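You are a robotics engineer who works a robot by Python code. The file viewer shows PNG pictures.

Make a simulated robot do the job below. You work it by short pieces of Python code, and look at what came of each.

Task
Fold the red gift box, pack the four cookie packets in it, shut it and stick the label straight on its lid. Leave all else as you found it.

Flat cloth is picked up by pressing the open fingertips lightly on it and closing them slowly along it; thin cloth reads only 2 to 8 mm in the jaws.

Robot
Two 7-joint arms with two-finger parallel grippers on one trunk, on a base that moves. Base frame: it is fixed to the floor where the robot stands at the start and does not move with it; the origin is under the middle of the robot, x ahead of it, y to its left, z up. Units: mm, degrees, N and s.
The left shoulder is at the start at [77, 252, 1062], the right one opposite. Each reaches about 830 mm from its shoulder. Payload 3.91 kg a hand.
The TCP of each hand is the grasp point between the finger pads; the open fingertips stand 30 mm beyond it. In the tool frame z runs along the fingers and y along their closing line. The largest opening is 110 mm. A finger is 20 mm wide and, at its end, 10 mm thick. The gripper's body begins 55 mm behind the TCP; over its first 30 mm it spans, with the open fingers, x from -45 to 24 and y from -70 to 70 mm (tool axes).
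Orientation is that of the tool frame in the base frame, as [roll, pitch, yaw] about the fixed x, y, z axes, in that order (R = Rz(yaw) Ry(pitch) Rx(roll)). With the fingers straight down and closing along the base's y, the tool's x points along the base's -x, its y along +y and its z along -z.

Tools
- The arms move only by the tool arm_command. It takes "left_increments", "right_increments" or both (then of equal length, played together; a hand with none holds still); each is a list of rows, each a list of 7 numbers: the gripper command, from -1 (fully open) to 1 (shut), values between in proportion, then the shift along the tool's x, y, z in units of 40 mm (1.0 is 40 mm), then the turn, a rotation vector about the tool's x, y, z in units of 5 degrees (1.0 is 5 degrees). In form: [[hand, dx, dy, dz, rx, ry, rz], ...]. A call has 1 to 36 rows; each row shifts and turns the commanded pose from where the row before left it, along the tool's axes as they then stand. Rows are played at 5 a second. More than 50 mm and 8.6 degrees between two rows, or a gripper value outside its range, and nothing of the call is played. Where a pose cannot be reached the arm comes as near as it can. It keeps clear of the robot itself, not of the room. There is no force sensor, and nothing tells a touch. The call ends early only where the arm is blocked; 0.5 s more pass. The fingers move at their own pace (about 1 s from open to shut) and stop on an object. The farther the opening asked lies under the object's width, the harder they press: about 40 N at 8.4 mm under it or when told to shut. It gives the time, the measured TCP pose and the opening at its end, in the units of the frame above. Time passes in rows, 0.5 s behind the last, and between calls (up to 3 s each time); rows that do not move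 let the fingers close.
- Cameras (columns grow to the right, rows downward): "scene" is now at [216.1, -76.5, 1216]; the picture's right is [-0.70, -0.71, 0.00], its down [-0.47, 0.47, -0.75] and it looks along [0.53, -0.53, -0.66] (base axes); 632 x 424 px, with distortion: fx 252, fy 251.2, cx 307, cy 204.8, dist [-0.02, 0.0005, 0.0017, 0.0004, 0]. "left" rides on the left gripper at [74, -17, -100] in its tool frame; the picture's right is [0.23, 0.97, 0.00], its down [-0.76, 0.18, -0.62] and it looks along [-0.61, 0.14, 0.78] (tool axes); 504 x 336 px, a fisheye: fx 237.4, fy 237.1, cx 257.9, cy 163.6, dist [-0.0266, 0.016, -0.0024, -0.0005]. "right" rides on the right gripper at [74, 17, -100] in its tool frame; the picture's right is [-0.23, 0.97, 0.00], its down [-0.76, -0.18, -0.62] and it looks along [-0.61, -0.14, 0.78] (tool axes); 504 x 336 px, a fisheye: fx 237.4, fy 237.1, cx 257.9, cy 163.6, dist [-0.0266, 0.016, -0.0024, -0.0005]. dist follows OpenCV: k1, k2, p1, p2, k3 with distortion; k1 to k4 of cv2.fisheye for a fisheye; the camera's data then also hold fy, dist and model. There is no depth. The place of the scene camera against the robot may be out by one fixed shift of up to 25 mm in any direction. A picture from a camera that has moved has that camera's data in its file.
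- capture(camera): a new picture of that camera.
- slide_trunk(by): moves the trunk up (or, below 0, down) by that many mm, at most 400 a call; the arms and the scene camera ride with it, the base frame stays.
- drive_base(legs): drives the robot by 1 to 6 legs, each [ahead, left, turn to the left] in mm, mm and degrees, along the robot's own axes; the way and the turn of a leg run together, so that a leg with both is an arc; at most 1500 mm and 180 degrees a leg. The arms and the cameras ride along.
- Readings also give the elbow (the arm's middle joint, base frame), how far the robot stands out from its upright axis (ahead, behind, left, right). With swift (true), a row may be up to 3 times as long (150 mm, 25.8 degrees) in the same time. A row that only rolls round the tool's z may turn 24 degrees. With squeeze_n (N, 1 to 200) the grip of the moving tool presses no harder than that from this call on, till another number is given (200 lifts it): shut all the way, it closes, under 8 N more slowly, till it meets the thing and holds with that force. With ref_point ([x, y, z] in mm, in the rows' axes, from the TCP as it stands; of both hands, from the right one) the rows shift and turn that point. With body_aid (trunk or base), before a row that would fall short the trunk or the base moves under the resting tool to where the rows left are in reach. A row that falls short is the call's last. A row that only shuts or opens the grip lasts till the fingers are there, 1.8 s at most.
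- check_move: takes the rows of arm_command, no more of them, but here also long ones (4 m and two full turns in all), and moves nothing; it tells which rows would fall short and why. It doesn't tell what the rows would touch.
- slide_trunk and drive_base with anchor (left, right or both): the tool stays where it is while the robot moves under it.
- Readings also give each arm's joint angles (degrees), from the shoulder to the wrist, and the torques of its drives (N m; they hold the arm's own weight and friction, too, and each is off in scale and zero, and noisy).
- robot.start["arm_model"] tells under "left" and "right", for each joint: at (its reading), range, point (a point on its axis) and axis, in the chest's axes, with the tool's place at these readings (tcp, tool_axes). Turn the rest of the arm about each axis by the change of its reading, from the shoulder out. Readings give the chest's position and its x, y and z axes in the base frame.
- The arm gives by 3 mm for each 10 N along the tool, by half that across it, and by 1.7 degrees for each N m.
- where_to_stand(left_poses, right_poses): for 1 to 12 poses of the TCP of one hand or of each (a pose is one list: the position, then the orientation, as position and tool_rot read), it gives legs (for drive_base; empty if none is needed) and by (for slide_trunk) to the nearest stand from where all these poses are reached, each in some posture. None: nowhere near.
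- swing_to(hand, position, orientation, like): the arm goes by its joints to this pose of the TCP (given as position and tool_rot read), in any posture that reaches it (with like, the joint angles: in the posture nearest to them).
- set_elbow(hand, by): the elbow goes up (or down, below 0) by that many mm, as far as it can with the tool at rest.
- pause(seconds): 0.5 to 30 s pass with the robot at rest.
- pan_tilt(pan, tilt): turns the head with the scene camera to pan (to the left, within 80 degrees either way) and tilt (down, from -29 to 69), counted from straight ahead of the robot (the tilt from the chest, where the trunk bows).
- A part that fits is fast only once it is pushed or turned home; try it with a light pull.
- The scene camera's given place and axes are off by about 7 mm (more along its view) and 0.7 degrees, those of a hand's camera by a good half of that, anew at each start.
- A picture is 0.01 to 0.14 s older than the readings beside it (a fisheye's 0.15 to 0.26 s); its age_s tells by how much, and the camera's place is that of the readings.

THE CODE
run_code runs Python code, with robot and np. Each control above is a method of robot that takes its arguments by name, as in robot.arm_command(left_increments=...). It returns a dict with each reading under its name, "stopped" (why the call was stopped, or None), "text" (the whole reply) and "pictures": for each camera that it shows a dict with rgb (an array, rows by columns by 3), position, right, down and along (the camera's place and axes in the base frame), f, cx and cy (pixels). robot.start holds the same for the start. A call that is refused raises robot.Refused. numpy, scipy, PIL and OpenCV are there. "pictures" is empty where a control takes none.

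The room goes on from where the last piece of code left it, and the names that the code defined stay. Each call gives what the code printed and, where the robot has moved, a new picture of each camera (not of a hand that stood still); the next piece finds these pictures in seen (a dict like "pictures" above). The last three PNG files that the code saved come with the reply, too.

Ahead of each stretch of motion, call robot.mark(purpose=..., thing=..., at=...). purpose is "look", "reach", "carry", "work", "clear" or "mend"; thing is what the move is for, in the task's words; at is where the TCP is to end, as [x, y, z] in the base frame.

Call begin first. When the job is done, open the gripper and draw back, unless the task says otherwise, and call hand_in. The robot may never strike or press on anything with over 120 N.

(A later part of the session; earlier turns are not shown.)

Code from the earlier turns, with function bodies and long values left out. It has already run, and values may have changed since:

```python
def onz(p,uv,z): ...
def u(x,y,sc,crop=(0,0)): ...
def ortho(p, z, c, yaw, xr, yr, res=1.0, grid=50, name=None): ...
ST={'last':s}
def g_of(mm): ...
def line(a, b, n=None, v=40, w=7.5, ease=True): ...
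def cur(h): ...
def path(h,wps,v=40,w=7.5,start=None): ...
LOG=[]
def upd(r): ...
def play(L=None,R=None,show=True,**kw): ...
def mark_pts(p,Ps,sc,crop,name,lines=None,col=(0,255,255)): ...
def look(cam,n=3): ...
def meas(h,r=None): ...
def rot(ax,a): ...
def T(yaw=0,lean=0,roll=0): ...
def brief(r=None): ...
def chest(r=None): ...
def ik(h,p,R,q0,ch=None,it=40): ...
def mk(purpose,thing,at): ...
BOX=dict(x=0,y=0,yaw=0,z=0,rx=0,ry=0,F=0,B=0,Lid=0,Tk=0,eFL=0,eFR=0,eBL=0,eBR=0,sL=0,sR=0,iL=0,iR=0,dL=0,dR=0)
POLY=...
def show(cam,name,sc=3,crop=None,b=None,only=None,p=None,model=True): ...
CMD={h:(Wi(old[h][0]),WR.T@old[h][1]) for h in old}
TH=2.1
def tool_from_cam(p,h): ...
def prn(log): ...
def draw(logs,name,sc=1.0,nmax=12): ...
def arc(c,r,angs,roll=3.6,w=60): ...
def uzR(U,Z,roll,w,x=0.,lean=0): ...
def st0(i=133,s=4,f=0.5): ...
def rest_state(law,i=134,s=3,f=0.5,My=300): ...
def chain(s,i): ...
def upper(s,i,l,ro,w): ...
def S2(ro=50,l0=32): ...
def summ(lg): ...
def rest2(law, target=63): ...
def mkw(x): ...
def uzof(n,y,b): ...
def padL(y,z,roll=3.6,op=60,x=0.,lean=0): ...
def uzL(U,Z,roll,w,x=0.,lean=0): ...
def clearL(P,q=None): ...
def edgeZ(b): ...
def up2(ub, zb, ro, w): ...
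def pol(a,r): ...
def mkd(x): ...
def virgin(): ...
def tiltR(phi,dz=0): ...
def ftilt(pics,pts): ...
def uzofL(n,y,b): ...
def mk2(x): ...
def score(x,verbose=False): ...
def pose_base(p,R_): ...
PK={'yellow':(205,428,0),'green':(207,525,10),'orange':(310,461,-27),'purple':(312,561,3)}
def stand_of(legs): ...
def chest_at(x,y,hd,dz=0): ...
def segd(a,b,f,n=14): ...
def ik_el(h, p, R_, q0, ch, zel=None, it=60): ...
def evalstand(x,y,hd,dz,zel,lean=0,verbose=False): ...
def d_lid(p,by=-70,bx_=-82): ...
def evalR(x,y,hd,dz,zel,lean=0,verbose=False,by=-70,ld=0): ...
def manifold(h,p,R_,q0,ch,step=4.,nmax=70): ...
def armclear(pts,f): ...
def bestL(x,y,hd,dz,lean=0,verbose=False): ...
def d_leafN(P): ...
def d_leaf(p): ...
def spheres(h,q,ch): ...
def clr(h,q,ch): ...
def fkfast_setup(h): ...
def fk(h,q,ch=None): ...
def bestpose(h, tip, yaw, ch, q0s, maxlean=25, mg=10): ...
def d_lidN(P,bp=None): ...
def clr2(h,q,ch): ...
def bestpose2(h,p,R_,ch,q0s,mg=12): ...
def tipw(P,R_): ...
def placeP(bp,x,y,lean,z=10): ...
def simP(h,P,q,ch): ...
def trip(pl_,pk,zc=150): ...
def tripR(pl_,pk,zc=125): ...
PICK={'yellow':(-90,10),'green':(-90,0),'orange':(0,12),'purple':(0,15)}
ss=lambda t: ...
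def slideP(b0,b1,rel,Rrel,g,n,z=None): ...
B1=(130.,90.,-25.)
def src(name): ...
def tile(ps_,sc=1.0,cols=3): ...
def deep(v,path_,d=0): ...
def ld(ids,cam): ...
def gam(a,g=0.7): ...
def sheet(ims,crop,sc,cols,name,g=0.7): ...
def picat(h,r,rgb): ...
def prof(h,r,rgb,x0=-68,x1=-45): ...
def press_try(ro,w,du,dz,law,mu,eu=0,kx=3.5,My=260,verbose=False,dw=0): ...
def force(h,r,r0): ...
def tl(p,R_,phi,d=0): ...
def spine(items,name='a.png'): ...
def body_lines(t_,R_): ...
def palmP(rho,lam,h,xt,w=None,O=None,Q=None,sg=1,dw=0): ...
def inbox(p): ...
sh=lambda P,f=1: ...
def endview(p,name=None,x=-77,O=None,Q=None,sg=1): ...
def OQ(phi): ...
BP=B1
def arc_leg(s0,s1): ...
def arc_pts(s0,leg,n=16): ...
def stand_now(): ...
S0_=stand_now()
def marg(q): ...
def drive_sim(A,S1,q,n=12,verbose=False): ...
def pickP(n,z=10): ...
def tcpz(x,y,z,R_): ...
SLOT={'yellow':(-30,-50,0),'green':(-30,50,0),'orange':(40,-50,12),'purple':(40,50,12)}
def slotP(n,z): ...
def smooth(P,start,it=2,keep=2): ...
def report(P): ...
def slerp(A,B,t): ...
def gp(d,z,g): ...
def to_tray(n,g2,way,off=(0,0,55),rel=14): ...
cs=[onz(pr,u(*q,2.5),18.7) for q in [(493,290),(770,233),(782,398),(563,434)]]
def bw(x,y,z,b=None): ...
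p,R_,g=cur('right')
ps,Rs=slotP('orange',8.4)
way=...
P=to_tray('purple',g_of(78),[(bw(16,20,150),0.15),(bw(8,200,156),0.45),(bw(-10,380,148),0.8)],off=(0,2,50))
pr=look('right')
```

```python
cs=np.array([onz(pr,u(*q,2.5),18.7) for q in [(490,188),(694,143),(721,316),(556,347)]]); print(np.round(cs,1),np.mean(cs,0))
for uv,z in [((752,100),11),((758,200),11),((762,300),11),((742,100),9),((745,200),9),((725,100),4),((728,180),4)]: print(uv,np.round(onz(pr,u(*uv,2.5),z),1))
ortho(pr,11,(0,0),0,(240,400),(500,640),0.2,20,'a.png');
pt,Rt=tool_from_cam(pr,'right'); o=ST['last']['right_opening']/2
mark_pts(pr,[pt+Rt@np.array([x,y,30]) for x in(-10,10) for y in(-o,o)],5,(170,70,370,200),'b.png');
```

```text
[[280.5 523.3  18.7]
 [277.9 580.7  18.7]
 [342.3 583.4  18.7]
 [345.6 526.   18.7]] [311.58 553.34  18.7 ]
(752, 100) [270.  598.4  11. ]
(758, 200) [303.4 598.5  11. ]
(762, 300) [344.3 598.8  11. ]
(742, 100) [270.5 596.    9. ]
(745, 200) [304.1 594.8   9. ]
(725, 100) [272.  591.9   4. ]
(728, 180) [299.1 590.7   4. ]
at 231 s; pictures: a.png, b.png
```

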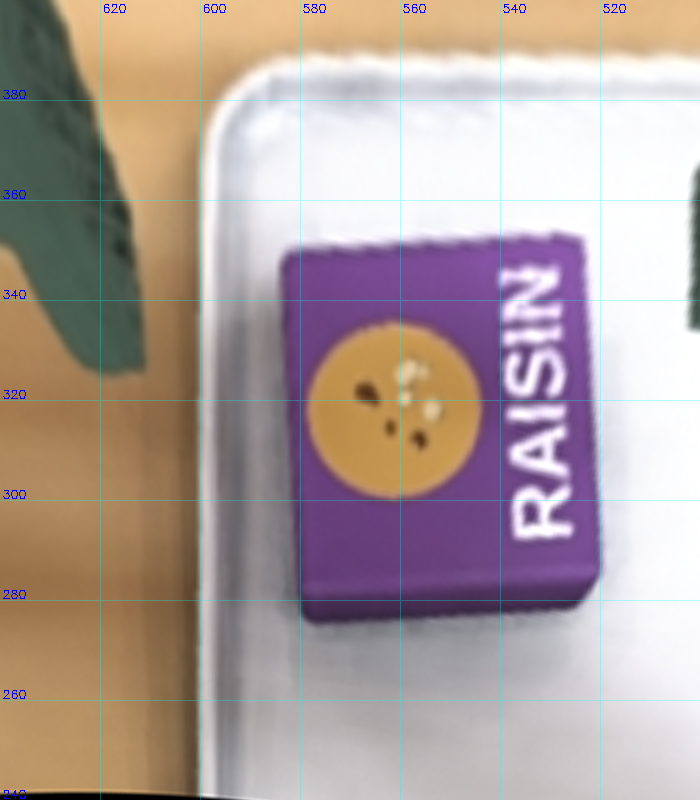

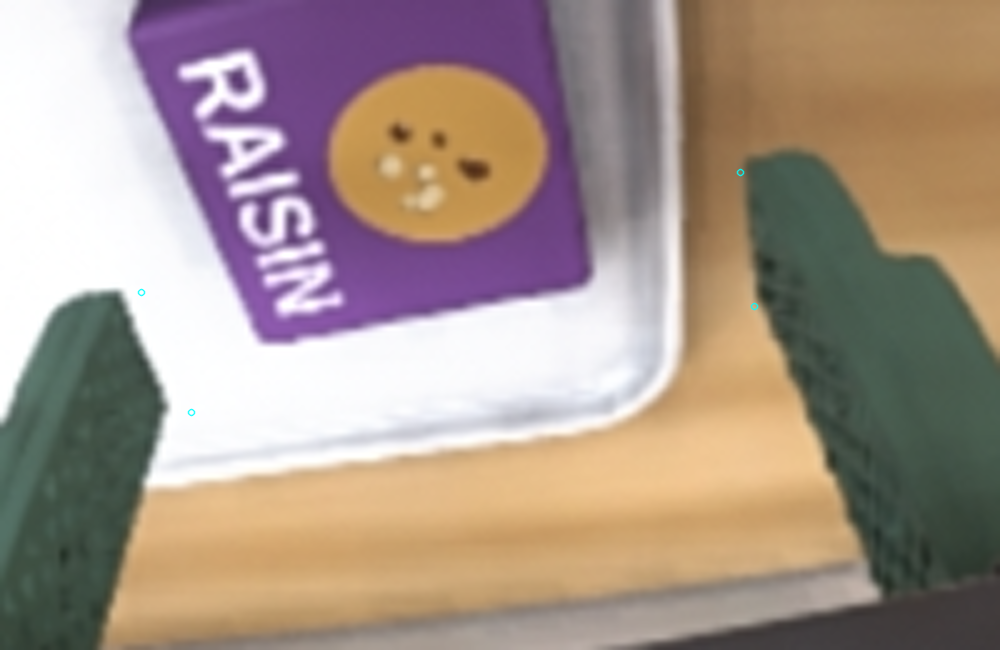

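```python
R_=T(3,12); cor=CMD['right'][0]-tool_from_cam(pr,'right')[0]; print(cor); cor=cor*[0.9,1.3,1]+[0,0,0.3]
g=g_of(70)
f=lambda y,z: tcpz(311.6,y,z,R_)+cor
P=[(f(553.5,32),R_,g),(f(552,22),R_,g),(f(549.5,14.5),R_,g),(f(547,9),R_,g),(f(547,9),R_,g)]+[(f(548,9),R_,1.0)]*3
report(P)
mk('reach','purple cookie packet',P[-1][0])
r0=ST['last']
r=play(None,P,squeeze_n=10); print(force('right',r,r0))
pr=look('right'); print(tool_from_cam(pr,'right')[0], P[-1][0])
show('right','a.png',2.5,p=pr,model=False);
```

```text
[ 2.59 -0.84  0.39]
8 clr [ 40. 109. 250.] err 0.0 every row is in reach
["right joints allow a turn about the tool's z of: [310.0, -50.0]"]
left pos [-513.3  788.   169.6] open 29.6 err [0.2 0.3 0.5] [0. 0. 0.] J [147.4, 81.0, -86.1, 137.9, -65.1, 105.9, -117.6] elb [-805.  812.  262.] tq [7.69, -4.17, 5.3, -2.35, 0.06, -0.19, -0.15]
right pos [305.7 548.6  38.1] open 57.5 err [-2.   2.  -0.9] [ 0.  -0.4  0.3] J [107.6, 45.7, -62.8, 64.8, -117.4, 94.7, -118.9] elb [115. 281. 178.] tq [19.54, 2.01, 6.54, 1.43, -0.26, -0.22, -0.08]
[ 0.64 -0.66 -0.28]
[305.68 548.21  39.65] [307.7  546.58  39.04]
at 233 s; pictures: scene, right, a.png
```

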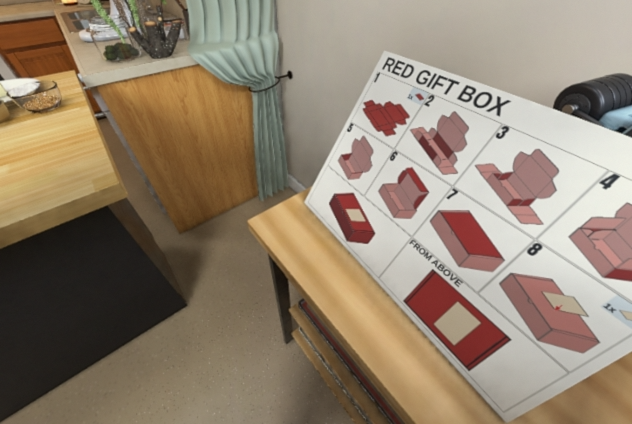

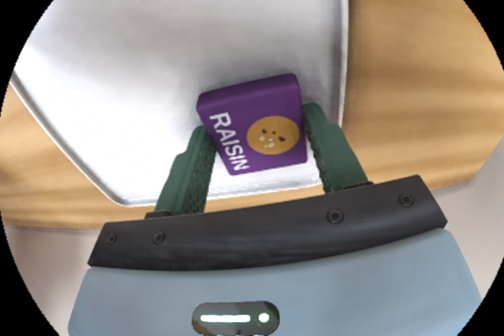

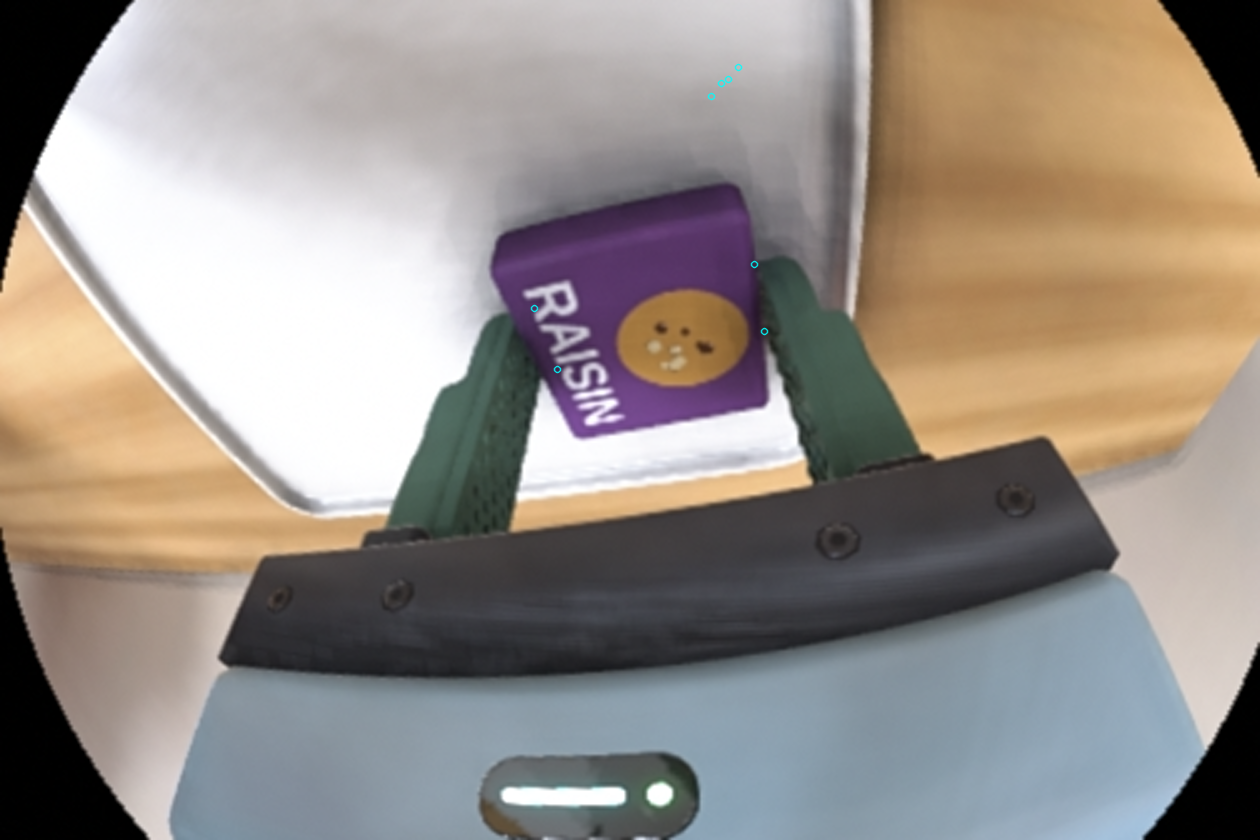

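```python
cs=[onz(pr,u(*q,2.5),18.7) for q in [(492,270),(750,220),(768,405),(577,438)]]; print(np.round(cs,1),np.mean(cs,0))
SLOT['purple']=(40.5,50,12)
p,R_,g=cur('right'); ps,Rs=slotP('purple',7.8)
way=[(p+[0,0,22],0),(p+[-22,-42,72],0.15),(bw(-22,405,138),0.45),(bw(0,260,150),0.85),(bw(14,125,150),1),(bw(19,75,142),1),(bw(25,53,108),1),(ps+[0,0,30]-bw(3,0,0)+bw(0,0,0),1)]
P=path('right',[(w,slerp(R_,Rs,t),1.0) for w,t in way],v=44); P=smooth(P,(p,R_,g),1,keep=2)+[(ps+[0,0,8],Rs,1.0),(ps,Rs,1.0)]
report(P)
Rb=rot('z',B1[2]); print(np.round([Rb.T@(q[0]+q[1][:,2]*30-[B1[0],B1[1],0]) for q in P]))
mk('carry','purple cookie packet',ps)
r=play(None,P)
pr=look('right'); print(tool_from_cam(pr,'right')[0], ps)
show('right','a.png',2.5,p=pr,model=False);
```

```text
[[281.3 517.7  18.7]
 [279.4 574.8  18.7]
 [342.4 577.8  18.7]
 [345.6 521.3  18.7]] [312.13 547.9   18.7 ]
19 clr [45. 31.  7.] err 0.0 every row is in reach
[[-26. 492.  32.]
 [-27. 468.  57.]
 [-27. 445.  79.]
 [-22. 425.  95.]
 [-16. 402. 106.]
 [-10. 370. 112.]
 [ -5. 334. 115.]
 [  1. 297. 118.]
 [  6. 261. 120.]
 [ 10. 227. 121.]
 [ 13. 193. 121.]
 [ 17. 159. 121.]
 [ 20. 127. 120.]
 [ 23. 100. 117.]
 [ 26.  76. 105.]
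 [ 31.  53.  79.]
 [ 38.  50.  38.]
 [ 41.  50.  16.]
 [ 41.  50.   8.]]
["right joints allow a turn about the tool's z of: [280.0, -60.0]"]
left pos [-513.3  788.   169.5] open 29.6 err [0.2 0.3 0.4] [0. 0. 0.] J [147.5, 81.0, -86.0, 137.9, -64.9, 105.9, -117.5] elb [-806.  815.  261.] tq [9.0, -4.43, 5.04, -2.68, 0.02, -0.14, -0.17]
right pos [184.3 121.6  38.6] open 57.1 err [2.1 0.7 1.5] [-0.3 -0.2  0.2] J [111.0, 121.8, -84.6, 120.4, -99.1, 80.6, -104.3] elb [-73. -73. 257.] tq [-0.47, 3.37, 7.76, -0.98, -0.12, -0.16, -0.08]
[185.33 121.48  38.68] [182.18 120.84  37.14]
at 237 s; pictures: scene, right, a.png
```

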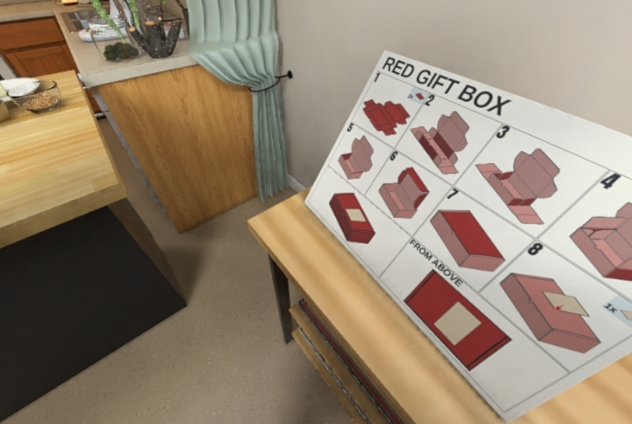

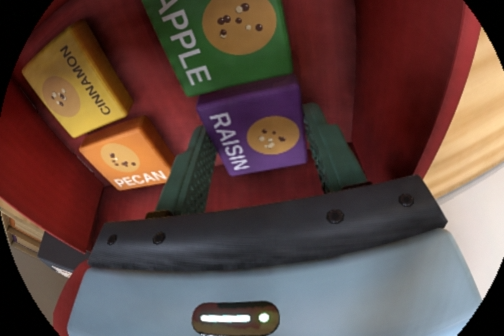

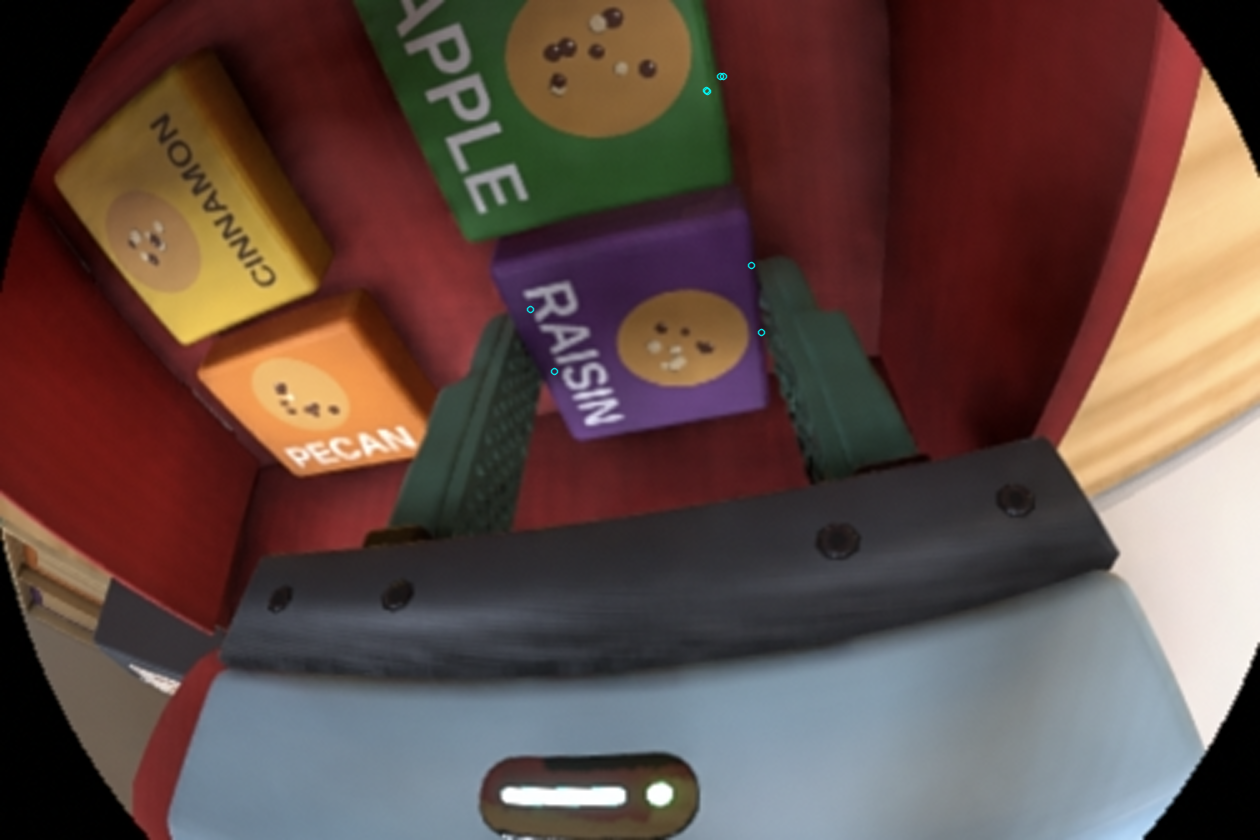

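```python
for k in POLY: print(k,np.round(np.array(POLY[k]),1).tolist())
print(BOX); print(src('frames'))
p,R_,g=cur('right'); go=g_of(71); Rw=T(-25); pw=bw(0,-119.5,112)
P=[(p,R_,go),(p-R_[:,2]*14,R_,go),(p-R_[:,2]*52,R_,go),(p-R_[:,2]*84+bw(0,-10,0)-bw(0,0,0),slerp(R_,Rw,0.1),go)]
P+=path('right',[(bw(8,0,128),slerp(R_,Rw,0.4),g_of(50)),(bw(2,-90,124),Rw,g_of(36)),(pw,Rw,g_of(36))],start=P[-1],v=44)
P=P[:2]+smooth(P[2:],P[1],1,keep=2)
report(P)
mk('clear','purple cookie packet',pw)
r=play(None,P)
pr=look('right'); print(tool_from_cam(pr,'right')[0], pw)
show('right','a.png',2.5,p=pr,model=False);
```

```text
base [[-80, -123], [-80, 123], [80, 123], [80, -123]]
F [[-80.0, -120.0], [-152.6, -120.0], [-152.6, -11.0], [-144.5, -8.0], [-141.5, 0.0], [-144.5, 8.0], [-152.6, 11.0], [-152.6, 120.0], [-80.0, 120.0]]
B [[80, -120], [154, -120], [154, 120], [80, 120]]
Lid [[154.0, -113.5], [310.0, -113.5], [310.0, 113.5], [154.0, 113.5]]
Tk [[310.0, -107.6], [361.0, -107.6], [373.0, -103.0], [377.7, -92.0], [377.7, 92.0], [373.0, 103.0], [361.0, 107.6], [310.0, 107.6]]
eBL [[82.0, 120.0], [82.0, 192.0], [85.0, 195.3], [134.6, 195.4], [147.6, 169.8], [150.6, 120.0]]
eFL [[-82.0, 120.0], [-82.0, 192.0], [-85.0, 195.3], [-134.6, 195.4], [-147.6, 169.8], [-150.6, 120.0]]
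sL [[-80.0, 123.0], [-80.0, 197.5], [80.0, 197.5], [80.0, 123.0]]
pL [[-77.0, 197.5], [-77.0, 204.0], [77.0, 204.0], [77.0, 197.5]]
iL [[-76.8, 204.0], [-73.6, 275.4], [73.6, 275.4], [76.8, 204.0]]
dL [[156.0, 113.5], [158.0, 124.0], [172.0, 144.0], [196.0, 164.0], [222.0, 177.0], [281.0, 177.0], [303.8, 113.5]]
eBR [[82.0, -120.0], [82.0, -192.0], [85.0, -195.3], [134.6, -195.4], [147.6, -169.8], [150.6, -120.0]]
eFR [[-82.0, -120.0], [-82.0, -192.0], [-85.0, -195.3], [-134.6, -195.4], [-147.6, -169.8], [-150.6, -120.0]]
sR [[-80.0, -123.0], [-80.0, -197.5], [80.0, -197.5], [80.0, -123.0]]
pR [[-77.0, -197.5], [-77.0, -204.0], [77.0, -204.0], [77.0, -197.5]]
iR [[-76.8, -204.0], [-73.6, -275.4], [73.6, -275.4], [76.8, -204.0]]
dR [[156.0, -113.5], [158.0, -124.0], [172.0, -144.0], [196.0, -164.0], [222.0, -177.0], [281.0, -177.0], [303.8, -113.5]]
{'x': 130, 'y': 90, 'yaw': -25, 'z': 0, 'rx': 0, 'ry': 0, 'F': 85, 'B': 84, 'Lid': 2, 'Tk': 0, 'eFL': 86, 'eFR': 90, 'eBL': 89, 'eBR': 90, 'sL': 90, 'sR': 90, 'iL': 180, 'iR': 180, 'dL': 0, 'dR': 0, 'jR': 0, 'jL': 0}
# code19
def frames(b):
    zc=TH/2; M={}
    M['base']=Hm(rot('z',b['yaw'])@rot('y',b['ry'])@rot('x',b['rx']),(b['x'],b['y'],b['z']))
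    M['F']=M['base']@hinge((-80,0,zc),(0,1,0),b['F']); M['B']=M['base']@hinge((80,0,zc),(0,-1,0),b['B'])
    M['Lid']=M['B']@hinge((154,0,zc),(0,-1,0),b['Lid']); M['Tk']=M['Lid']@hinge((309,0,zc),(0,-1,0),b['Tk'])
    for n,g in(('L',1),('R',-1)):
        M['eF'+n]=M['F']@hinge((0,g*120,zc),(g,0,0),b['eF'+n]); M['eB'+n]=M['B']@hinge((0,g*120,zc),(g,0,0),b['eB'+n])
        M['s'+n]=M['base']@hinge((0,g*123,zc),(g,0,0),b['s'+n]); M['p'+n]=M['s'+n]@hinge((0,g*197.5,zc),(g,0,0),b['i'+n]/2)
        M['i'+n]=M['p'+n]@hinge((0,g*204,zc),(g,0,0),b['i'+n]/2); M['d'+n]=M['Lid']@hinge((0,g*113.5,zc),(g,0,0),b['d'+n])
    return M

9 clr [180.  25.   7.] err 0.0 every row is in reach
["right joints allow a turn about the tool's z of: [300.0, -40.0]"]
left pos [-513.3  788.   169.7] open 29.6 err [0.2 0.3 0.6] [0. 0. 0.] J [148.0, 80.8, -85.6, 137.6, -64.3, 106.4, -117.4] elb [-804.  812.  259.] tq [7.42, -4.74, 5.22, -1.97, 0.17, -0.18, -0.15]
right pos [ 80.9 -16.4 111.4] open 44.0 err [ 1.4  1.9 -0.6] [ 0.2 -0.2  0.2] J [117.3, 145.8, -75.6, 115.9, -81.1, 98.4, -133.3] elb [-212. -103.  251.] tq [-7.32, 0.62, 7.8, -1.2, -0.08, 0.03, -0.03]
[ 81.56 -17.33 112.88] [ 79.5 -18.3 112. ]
at 240 s; pictures: scene, right, a.png
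```

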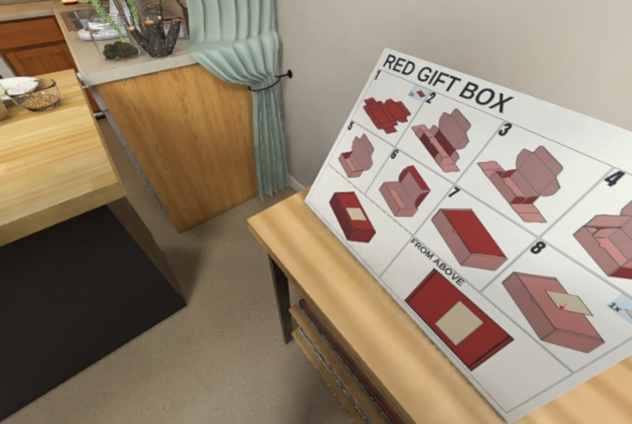

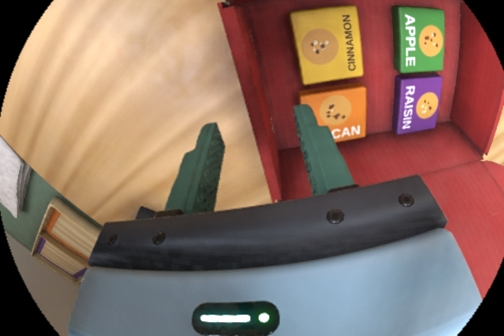

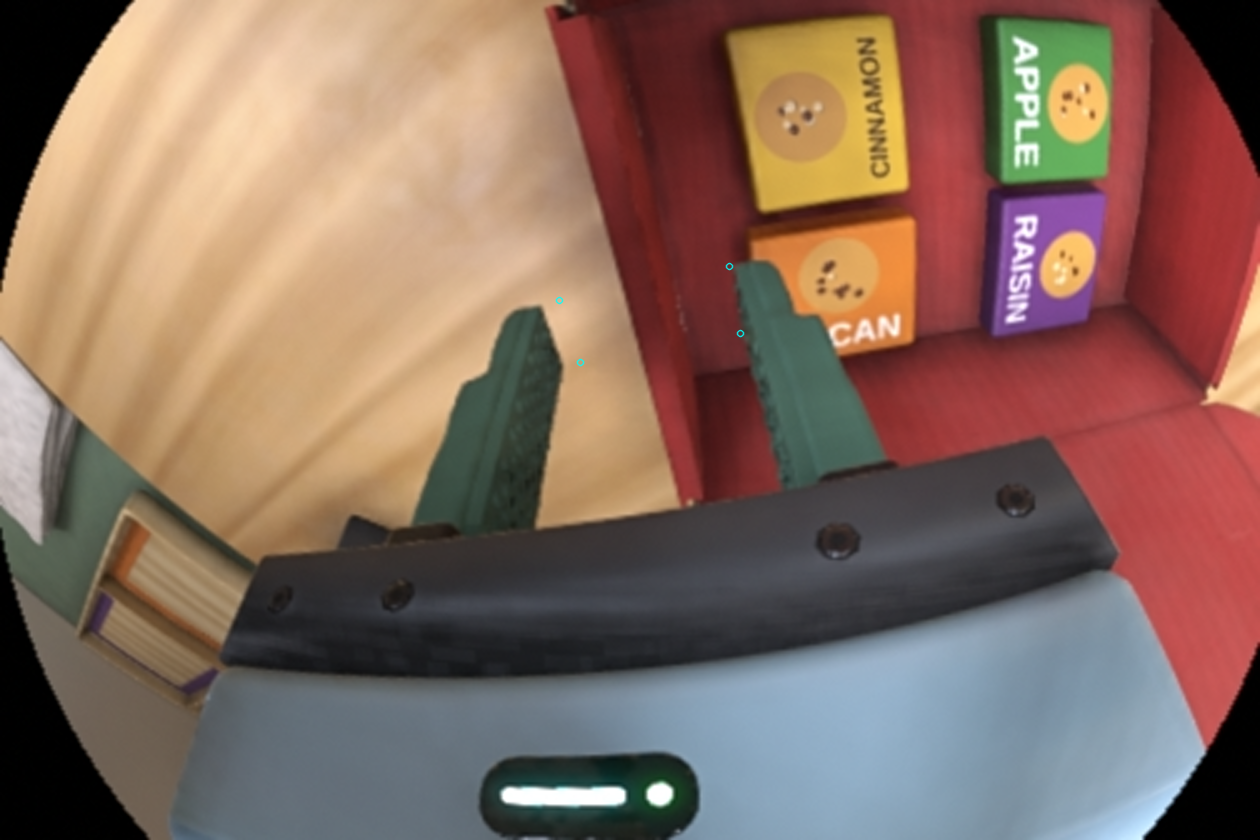

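```python
s0=stand_now(); leg=arc_leg(s0,S0_); print(s0,leg)
PRW=pr
mk('reach','red gift box',pw)
r=robot.drive_base(legs=[leg],anchor='right'); upd(r); LOG.append(r)
print(r['stopped']); print(r['text'][-900:])
HEAD=r['robot x, y, heading'][2]
for h in('left','right'): CMD[h]=meas(h)
print(stand_now()); brief()
ps_=look('scene'); pr=look('right')
show('scene','a.png',2,p=ps_); show('right','b.png',2,p=pr);
```

```text
[-454.35  328.93   50.59] [-206.5189563753211, -272.29204068656304, -52.400000000000006]
None
clock: 247.9
left_position: [556.1, -21.0, 1009.9]
left_tool_rot: [-179.9, -0.1, 157.0]
left_opening: 29.6
left_joint angles: [147.7, 80.9, -85.9, 137.8, -64.8, 106.1, -117.5]
left_joint torques: [8.42, -4.37, 5.16, -2.33, 0.05, -0.16, -0.12]
left_elbow: [505.2, 268.4, 1100.7]
right_position: [680.4, -454.1, 953.3]
right_tool_rot: [-180.0, 0.2, 132.2]
right_opening: 36.1
right_joint angles: [122.5, 1.6, -74.1, 56.9, -98.7, 103.4, -102.6]
right_joint torques: [21.8, 0.11, 6.28, 0.75, 0.02, -0.03, -0.05]
right_elbow: [403.6, -575.6, 1076.2]
trunk travel left (down, up): [-328.0, 187.0]
robot x, y, heading: [131.5, -192.0, -24.9]
stands out: [661.0, 311.0, 643.0, 314.0]
chest position: [182.3, -218.3, 1074.5]
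chest axes: [[0.7697, -0.3536, -0.5316], [0.4174, 0.9087, -0.0001], [0.4831, -0.2218, 0.847]]
head pan, tilt: [0.0, 45.1]
[-525.69   14.34   -2.51]
left pos [-198.2  334.2  169.2] open 29.6 err [0. 0. 0.] [0. 0. 0.] J [147.7, 80.9, -85.9, 137.8, -64.8, 106.1, -117.5] elb [-356.  582.  260.] tq [8.42, -4.37, 5.16, -2.33, 0.05, -0.16, -0.12]
right pos [ 81.7 -18.9 112.6] open 36.1 err [0. 0. 0.] [0. 0. 0.] J [122.5, 1.6, -74.1, 56.9, -98.7, 103.4, -102.6] elb [-128. -237.  236.] tq [21.8, 0.11, 6.28, 0.75, 0.02, -0.03, -0.05]
at 248 s; pictures: scene, right, left, a.png, b.png
```

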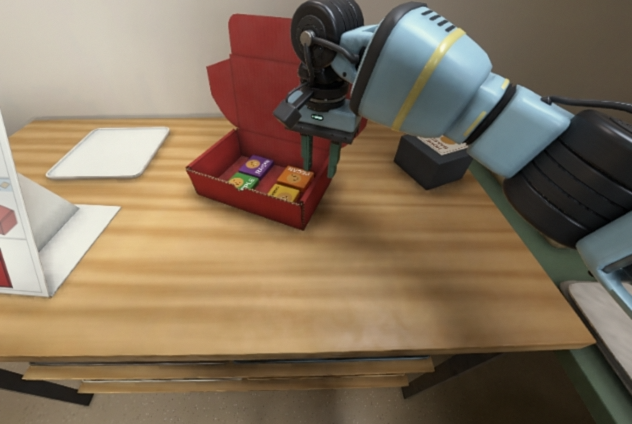

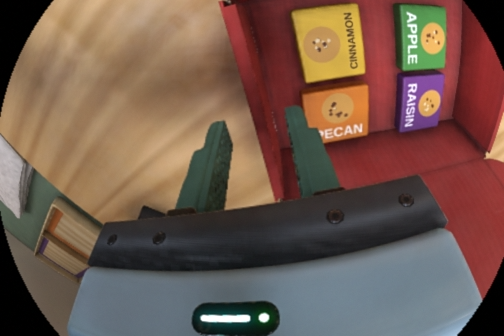

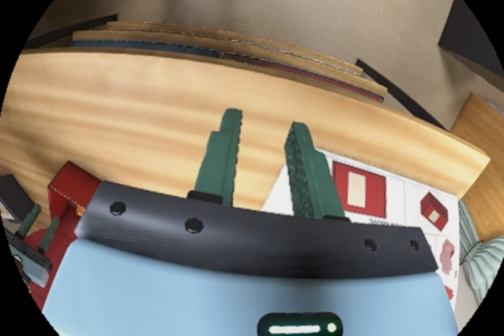

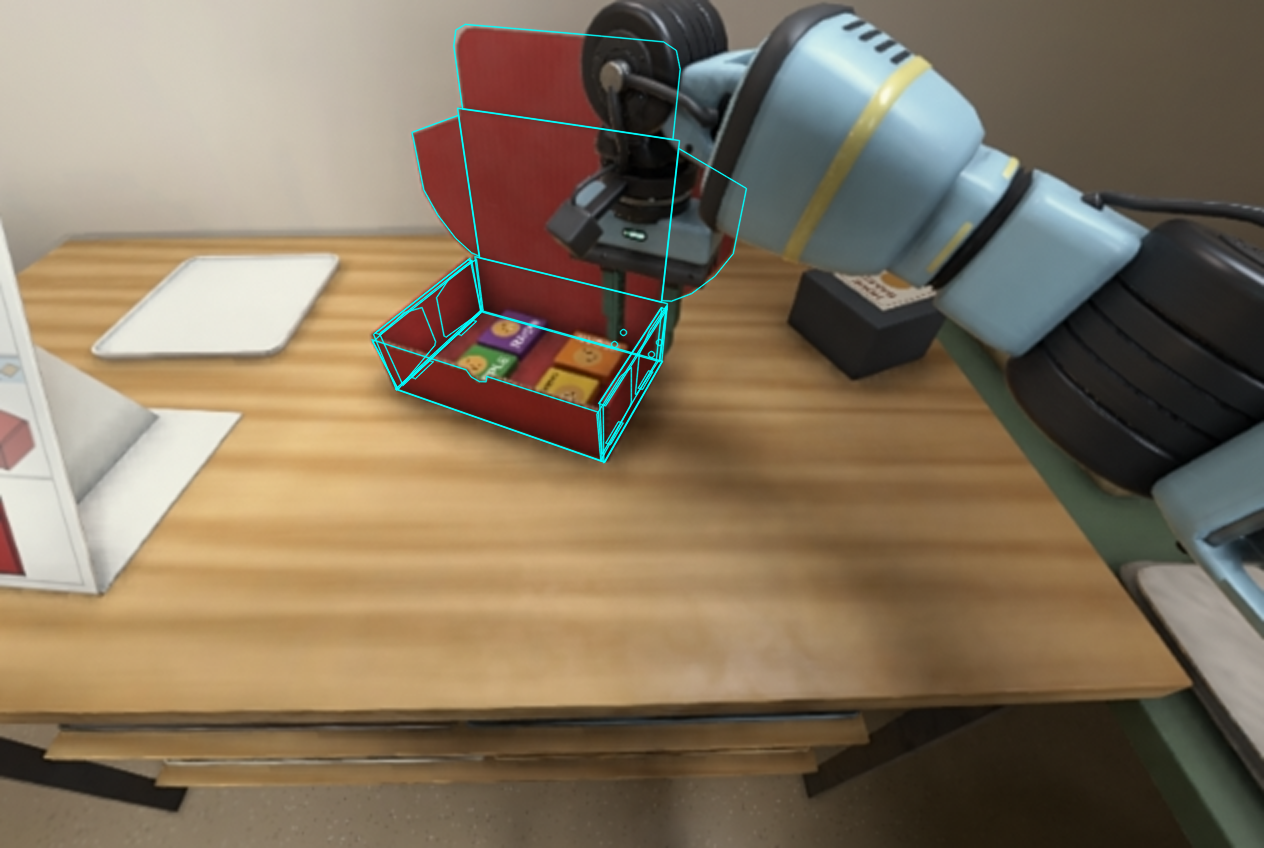

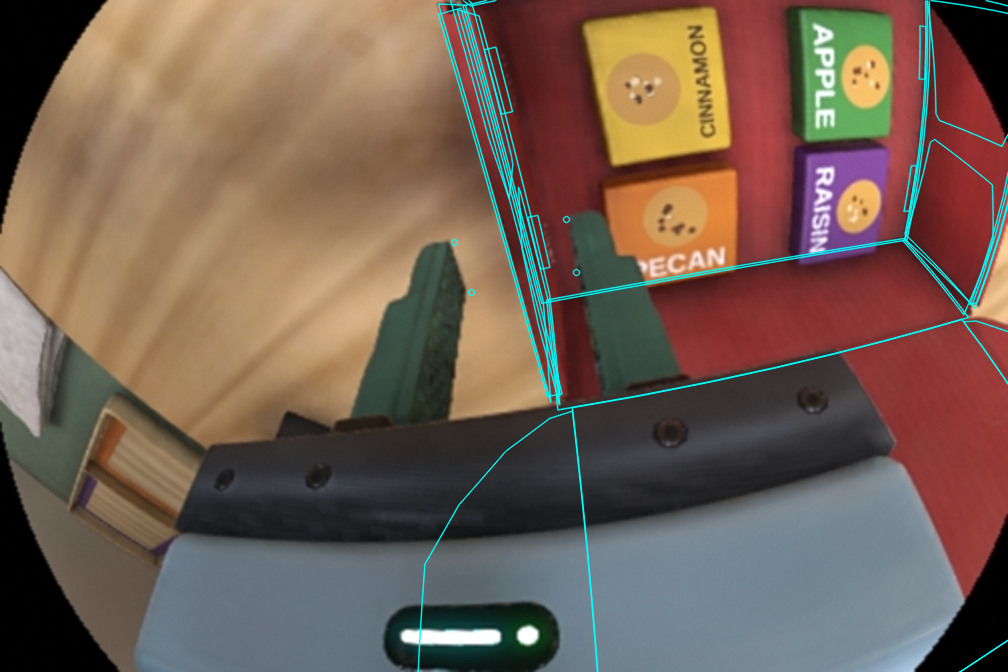

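```python
for n in ['clr2','chest_at','chest','marg','fk','ik','line','rows_from','swing','hinge','box_edges','blines','g_of','tri','wcam','true_mount']:
    try: print(src(n))
    except Exception as e: print(n,'ERR',e)
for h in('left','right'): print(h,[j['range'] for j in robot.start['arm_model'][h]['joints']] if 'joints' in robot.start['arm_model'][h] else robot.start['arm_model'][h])
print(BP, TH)
```

```text
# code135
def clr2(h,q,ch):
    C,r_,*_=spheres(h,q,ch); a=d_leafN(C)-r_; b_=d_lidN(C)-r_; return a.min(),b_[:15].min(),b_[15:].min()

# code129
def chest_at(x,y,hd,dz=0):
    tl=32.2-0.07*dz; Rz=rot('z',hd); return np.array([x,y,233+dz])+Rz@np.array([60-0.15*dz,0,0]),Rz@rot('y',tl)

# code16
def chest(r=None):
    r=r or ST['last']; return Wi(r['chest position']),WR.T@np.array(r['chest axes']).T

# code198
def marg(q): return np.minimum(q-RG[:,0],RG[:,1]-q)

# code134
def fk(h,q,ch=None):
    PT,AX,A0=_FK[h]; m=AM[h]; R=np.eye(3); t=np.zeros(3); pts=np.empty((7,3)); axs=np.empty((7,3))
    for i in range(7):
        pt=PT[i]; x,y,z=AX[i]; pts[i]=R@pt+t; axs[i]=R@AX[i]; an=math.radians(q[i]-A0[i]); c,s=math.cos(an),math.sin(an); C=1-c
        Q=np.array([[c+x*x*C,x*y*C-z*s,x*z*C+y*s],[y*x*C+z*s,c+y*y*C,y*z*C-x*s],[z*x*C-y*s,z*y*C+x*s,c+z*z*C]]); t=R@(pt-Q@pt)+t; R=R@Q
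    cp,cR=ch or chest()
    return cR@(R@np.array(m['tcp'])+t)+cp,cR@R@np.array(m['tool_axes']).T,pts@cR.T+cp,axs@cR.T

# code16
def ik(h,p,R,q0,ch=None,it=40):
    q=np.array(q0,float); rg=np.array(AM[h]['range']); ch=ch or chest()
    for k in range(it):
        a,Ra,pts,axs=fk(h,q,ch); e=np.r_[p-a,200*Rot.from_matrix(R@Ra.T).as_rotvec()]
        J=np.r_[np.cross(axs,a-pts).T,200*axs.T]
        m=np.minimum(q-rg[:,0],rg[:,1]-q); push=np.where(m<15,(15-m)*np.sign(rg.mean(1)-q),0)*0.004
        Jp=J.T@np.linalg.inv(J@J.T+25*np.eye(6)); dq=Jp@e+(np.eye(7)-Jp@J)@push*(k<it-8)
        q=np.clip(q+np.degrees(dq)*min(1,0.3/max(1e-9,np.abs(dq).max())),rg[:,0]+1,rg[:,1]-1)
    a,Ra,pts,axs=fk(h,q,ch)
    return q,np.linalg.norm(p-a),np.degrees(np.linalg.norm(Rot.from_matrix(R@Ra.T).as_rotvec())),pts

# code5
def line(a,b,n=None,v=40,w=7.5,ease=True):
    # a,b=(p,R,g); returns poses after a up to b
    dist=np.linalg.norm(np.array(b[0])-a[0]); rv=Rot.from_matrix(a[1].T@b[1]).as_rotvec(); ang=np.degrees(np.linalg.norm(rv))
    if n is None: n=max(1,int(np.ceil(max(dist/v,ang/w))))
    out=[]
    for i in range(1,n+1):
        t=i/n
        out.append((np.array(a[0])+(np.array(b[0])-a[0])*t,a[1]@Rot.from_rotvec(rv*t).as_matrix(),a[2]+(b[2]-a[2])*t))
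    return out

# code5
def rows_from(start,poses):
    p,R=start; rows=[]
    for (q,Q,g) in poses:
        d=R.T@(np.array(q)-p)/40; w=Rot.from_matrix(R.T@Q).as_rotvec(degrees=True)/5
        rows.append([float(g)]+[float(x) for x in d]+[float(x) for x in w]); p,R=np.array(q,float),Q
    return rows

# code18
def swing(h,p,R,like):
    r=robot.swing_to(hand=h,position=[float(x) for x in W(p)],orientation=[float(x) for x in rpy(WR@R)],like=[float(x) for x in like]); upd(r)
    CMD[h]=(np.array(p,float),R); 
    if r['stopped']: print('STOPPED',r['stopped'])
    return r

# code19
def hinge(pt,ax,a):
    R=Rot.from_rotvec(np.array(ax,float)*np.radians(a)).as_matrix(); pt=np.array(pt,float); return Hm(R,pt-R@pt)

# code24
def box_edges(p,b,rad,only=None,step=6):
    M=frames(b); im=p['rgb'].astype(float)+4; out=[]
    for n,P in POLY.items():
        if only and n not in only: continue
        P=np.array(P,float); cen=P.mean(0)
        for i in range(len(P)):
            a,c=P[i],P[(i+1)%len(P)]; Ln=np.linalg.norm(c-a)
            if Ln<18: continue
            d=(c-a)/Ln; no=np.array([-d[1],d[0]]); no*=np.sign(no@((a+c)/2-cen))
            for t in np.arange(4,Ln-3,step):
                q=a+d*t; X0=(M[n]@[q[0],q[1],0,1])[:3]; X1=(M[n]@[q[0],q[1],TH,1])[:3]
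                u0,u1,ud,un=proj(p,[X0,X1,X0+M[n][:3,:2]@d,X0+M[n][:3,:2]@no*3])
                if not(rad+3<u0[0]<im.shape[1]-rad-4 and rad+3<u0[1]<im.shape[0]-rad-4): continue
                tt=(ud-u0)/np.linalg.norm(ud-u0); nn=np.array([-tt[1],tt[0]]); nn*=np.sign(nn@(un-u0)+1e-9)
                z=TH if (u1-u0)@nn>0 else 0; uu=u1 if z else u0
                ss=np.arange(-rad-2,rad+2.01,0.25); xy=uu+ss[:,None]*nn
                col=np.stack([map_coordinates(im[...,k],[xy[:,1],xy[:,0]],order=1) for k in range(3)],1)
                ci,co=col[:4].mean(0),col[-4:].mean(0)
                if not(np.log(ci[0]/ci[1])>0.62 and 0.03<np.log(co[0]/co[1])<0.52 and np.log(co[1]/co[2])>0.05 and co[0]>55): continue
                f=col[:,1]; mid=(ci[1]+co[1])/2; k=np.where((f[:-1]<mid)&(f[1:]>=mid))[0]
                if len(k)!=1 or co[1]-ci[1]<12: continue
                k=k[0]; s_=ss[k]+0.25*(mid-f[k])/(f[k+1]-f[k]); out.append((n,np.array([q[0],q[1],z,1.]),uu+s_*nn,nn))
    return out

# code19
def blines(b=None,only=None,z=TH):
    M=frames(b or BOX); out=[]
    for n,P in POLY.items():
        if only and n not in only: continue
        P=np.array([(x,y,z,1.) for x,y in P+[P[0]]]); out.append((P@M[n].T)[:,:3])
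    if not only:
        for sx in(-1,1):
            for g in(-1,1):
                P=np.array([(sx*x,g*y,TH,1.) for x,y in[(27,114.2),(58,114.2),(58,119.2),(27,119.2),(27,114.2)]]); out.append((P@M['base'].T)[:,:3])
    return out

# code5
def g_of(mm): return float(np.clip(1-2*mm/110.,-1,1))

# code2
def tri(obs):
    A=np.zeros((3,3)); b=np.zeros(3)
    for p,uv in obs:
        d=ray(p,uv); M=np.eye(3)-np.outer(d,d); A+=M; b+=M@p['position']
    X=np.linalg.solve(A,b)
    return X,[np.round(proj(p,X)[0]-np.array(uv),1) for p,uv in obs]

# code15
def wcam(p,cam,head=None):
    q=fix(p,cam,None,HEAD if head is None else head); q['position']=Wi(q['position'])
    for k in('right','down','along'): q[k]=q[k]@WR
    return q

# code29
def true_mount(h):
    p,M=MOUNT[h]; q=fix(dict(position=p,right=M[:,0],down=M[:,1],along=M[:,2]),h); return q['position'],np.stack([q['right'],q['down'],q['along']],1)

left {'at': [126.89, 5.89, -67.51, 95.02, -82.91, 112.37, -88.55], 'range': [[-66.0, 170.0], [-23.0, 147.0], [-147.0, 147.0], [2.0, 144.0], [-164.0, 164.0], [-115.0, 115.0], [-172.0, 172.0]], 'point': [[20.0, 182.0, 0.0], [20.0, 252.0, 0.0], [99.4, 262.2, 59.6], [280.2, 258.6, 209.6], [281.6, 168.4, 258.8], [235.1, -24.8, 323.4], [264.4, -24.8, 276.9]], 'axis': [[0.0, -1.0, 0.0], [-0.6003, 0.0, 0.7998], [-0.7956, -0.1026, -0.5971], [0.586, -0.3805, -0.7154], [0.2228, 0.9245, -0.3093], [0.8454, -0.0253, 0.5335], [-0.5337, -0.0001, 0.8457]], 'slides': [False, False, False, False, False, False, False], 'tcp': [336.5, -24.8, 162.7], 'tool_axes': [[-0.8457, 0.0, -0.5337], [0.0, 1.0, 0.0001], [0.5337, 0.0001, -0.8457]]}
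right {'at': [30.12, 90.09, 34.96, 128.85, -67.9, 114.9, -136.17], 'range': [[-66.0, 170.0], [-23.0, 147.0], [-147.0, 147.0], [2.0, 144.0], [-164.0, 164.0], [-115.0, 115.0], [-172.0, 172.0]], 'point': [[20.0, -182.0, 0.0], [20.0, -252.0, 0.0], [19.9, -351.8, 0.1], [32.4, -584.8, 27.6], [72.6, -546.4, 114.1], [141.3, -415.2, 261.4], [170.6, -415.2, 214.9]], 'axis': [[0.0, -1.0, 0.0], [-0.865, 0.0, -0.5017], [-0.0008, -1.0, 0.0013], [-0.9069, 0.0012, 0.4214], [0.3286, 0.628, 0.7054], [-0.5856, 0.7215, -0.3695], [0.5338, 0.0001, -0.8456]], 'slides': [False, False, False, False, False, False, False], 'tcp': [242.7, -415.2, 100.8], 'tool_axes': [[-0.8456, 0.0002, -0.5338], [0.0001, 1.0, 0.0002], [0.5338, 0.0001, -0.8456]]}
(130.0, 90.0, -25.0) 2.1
at 248 s; pictures: none, as the robot has not moved
```

```python
print(src('spheres')); print(src('d_leafN'))
Yh=np.array([0,1.,0])
def axes(th):
    a=np.radians(th); return np.array([-np.cos(a),0,np.sin(a)]),np.array([-np.sin(a),0,-np.cos(a)])
def toW(p,R_,b): Rz=rot('z',b[2]); return Rz@p+[b[0],b[1],0],Rz@R_
def dustP(side,th,be,b,al=30,s=128,d=52,H=(86.4,74.8),yh=113.5):
    sh,nh=axes(th); dh=side*Yh*np.cos(np.radians(be))+nh*np.sin(np.radians(be)); a=np.radians(al)
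    z=-(np.cos(a)*sh+np.sin(a)*dh); x=np.sin(a)*sh-np.cos(a)*dh
    return toW(np.array([H[0],0,H[1]])+s*sh+side*yh*Yh+d*dh,np.stack([x,np.cross(z,x),z],1),b)
def tuckP(th,be,b,ga=40,t=62,y=-70,H=(86.4,74.8)):
    sh,nh=axes(th); tt=sh*np.cos(np.radians(be))+nh*np.sin(np.radians(be)); a=np.radians(ga)
    z=-(np.cos(a)*tt-np.sin(a)*Yh); x=np.sin(a)*tt+np.cos(a)*Yh
    return toW(np.array([H[0],0,H[1]])+155.5*sh+t*tt+y*Yh,np.stack([x,np.cross(z,x),z],1),b)
def sim(h,poses,q,ch,pr_=True,every=1):
    out=[]
    for i,(p,R_) in enumerate(poses):
        a,Ra,_,_=fk(h,q,ch)
        for pp,RR,_ in line((a,Ra,0),(p,R_,0),v=40,w=10): q,e,ea,pts=ik(h,pp,RR,q,ch,it=12)
        q,e,ea,pts=ik(h,p,R_,q,ch,it=20); out.append(q.copy())
        if pr_: print(h[0],i,np.round(p),np.round(q),'err %.0f'%(e+3*ea),'marg %.0f'%marg(q).min(),'elb',np.round(pts[3]),'wr',np.round(pts[5]),'leaf %.0f'%clr2(h,q,ch)[0])
    return out
print(chest())
qR=np.array(ST['last']['right_joint angles']); qL=np.array(ST['last']['left_joint angles'])
for b in [(10,0,-2)]:
    ch=chest(); print(b)
    sim('right',[toW(np.array([0,-119.5,50]),T(0),b),toW(np.array([0,-150,200]),T(-45),b)]+[tuckP(92,be,b) for be in(0,40,80,112)]+[dustP(-1,92,be,b) for be in(0,45,97)]+[dustP(-1,th,97,b) for th in(70,50,32)],qR,ch)
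    q=qL.copy(); 
    sim('left',[(np.array([-100,260,260.]),T(45,-15))]+[dustP(1,92,be,b) for be in(0,45,97)]+[dustP(1,th,97,b) for th in(70,50,32)],q,ch)
```

```text
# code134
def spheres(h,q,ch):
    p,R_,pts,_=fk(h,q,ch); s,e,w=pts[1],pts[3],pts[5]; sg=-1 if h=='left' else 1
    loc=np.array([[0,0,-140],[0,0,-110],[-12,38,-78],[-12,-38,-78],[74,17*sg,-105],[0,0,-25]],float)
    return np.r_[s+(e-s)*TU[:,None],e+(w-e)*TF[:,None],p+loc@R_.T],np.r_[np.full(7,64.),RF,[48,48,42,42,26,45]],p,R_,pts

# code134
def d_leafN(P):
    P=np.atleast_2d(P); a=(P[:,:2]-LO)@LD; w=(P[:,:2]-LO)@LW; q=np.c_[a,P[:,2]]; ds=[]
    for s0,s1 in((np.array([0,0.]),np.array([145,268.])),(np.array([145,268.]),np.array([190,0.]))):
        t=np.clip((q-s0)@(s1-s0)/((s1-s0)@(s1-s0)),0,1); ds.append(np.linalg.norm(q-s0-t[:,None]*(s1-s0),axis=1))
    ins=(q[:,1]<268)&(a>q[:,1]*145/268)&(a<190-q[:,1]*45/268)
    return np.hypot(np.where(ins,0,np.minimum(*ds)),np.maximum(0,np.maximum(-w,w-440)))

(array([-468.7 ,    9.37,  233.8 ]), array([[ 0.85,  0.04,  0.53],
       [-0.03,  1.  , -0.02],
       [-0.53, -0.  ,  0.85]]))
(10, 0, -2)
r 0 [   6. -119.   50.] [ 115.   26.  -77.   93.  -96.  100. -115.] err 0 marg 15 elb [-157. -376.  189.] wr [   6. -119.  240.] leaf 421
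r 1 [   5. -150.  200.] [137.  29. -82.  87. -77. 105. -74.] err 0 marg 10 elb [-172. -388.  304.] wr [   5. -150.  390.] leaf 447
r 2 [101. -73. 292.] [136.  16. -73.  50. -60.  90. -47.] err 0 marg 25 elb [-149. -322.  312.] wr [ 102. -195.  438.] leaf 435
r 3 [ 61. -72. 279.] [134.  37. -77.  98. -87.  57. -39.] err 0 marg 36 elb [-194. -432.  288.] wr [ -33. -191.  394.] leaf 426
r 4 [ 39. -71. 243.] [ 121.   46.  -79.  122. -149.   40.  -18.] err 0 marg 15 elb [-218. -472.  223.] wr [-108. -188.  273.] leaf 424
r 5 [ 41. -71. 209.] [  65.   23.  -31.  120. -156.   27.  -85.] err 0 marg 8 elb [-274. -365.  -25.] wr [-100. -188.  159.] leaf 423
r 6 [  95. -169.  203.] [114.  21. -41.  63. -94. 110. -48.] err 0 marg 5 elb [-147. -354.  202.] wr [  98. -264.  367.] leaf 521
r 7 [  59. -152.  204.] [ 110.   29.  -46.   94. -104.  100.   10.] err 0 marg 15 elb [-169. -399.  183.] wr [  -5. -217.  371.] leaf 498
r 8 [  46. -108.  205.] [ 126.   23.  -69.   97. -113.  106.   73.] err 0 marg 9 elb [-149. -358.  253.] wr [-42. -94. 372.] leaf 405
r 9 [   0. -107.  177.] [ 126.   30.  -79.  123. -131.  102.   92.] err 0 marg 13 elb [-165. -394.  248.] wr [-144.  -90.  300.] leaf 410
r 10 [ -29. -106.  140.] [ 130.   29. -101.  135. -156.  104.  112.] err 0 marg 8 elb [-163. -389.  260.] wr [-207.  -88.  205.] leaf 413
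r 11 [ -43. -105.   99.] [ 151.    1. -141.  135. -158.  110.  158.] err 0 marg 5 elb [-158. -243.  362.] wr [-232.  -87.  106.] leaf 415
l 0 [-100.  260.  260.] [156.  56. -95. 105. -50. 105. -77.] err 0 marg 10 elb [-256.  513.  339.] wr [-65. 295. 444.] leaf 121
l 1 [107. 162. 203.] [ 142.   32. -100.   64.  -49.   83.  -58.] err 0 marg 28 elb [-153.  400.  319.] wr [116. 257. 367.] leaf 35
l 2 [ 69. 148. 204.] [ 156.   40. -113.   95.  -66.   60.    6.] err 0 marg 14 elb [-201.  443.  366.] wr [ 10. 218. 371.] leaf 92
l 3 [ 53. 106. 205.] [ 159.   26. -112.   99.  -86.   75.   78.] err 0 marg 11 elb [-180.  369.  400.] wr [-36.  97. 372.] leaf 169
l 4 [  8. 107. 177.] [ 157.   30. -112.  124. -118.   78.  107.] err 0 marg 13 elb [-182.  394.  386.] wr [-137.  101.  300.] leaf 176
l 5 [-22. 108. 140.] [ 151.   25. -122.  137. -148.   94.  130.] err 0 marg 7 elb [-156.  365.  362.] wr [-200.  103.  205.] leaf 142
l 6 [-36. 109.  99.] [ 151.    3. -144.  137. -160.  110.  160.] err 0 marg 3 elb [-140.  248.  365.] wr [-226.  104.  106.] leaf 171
at 248 s; pictures: none, as the robot has not moved
```

```python
import itertools,time
sx,sy,sh_=stand_now()
def chz(dz):
    c0,R0_=chest(); a=chest_at(sx,sy,sh_,0); b_=chest_at(sx,sy,sh_,dz); return c0+b_[0]-a[0], b_[1]@a[1].T@R0_
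def run(h,poses,q,ch):
    m=[]; E=0; el=1e9; lf=1e9; j6=1e9; big=0
    for p,R_ in poses:
        a,Ra,_,_=fk(h,q,ch); mm=1e9
        for pp,RR,_ in line((a,Ra,0),(p,R_,0),v=45,w=12):
            q0=q; q,e,ea,pts=ik(h,pp,RR,q,ch,it=10); mm=min(mm,marg(q).min()); j6=min(j6,abs(q[5])); big=max(big,np.abs(q-q0).max())
            el=min(el,pts[3][2]); 
            if h=='left': lf=min(lf,clr2(h,q,ch)[0])
        E=max(E,e+3*ea); m.append(mm)
    return q,np.round(m).astype(int),round(E,1),round(el),round(j6),round(big),round(min(lf,999))
t0=time.time()
for dz,xb,ga in itertools.product((0,90),(10,45),(15,30,45)):
    ch=chz(dz); b=(xb,0,-2)
    o=run('right',[toW(np.array([0,-119.5,50]),T(0),b),toW(np.array([0,-150,200]),T(-45),b)]+[tuckP(92,be,b,ga,y=-60) for be in(10,45,80,105)]+[dustP(-1,92,0,b)],qR,ch)
    print(dz,xb,ga,np.round(o[0]),o[1:])
print(time.time()-t0)
```

```text
0 10 15 [ 148.   28. -114.   63.  -38.   78.  -62.] (array([12,  3,  6, 23,  6,  1,  1]), np.float64(144.7), 186, 36, 27, 999)
0 10 30 [115.  21. -42.  63. -93. 109. -48.] (array([12,  3,  7, 31,  9,  1,  6]), np.float64(112.6), 5, 46, 23, 999)
0 10 45 [121.  26. -59.  63. -80. 100. -48.] (array([12,  3,  7, 40, 24,  1, 13]), np.float64(4.4), 57, 27, 17, 999)
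0 45 15 [ 143.   21. -110.   46.  -39.   85.  -67.] (array([12,  3,  6, 23,  5,  1,  8]), np.float64(170.4), 190, 38, 26, 999)
0 45 30 [ 117.   13.  -34.   47. -105.  111.  -58.] (array([12,  3,  6, 31, 10,  1,  4]), np.float64(69.6), -12, 40, 31, 999)
0 45 45 [127.  20. -68.  46. -75.  98. -58.] (array([12,  3,  6, 38, 29,  1, 13]), np.float64(0.9), 74, 22, 17, 999)
90 10 15 [ 152.   14. -146.   66. -163.  -65.   90.] (array([13,  9, 11, 26,  1,  1,  1]), np.float64(194.3), 241, 11, 35, 999)
90 10 30 [  92.   10.  -17.   64. -122.  114.  -59.] (array([13,  9, 12, 35,  1,  1,  1]), np.float64(33.0), 5, 29, 34, 999)
90 10 45 [102.  25. -51.  64. -90.  98. -53.] (array([13,  9, 13, 40, 15,  1, 10]), np.float64(0.4), 88, 15, 16, 999)
90 45 15 [ 131.   21. -116.   48.  -37.   76.  -72.] (array([13, 10, 12, 27,  1,  1,  1]), np.float64(140.2), 245, 23, 49, 999)
90 45 30 [  98.    4.  -10.   48. -134.  114.  -69.] (array([13, 10, 12, 35,  1,  1,  1]), np.float64(19.8), 19, 25, 31, 999)
90 45 45 [110.  20. -62.  48. -84.  94. -62.] (array([13, 10, 13, 42, 21,  1, 11]), np.float64(0.1), 107, 11, 17, 999)
2.43815279006958
at 248 s; pictures: none, as the robot has not moved
```

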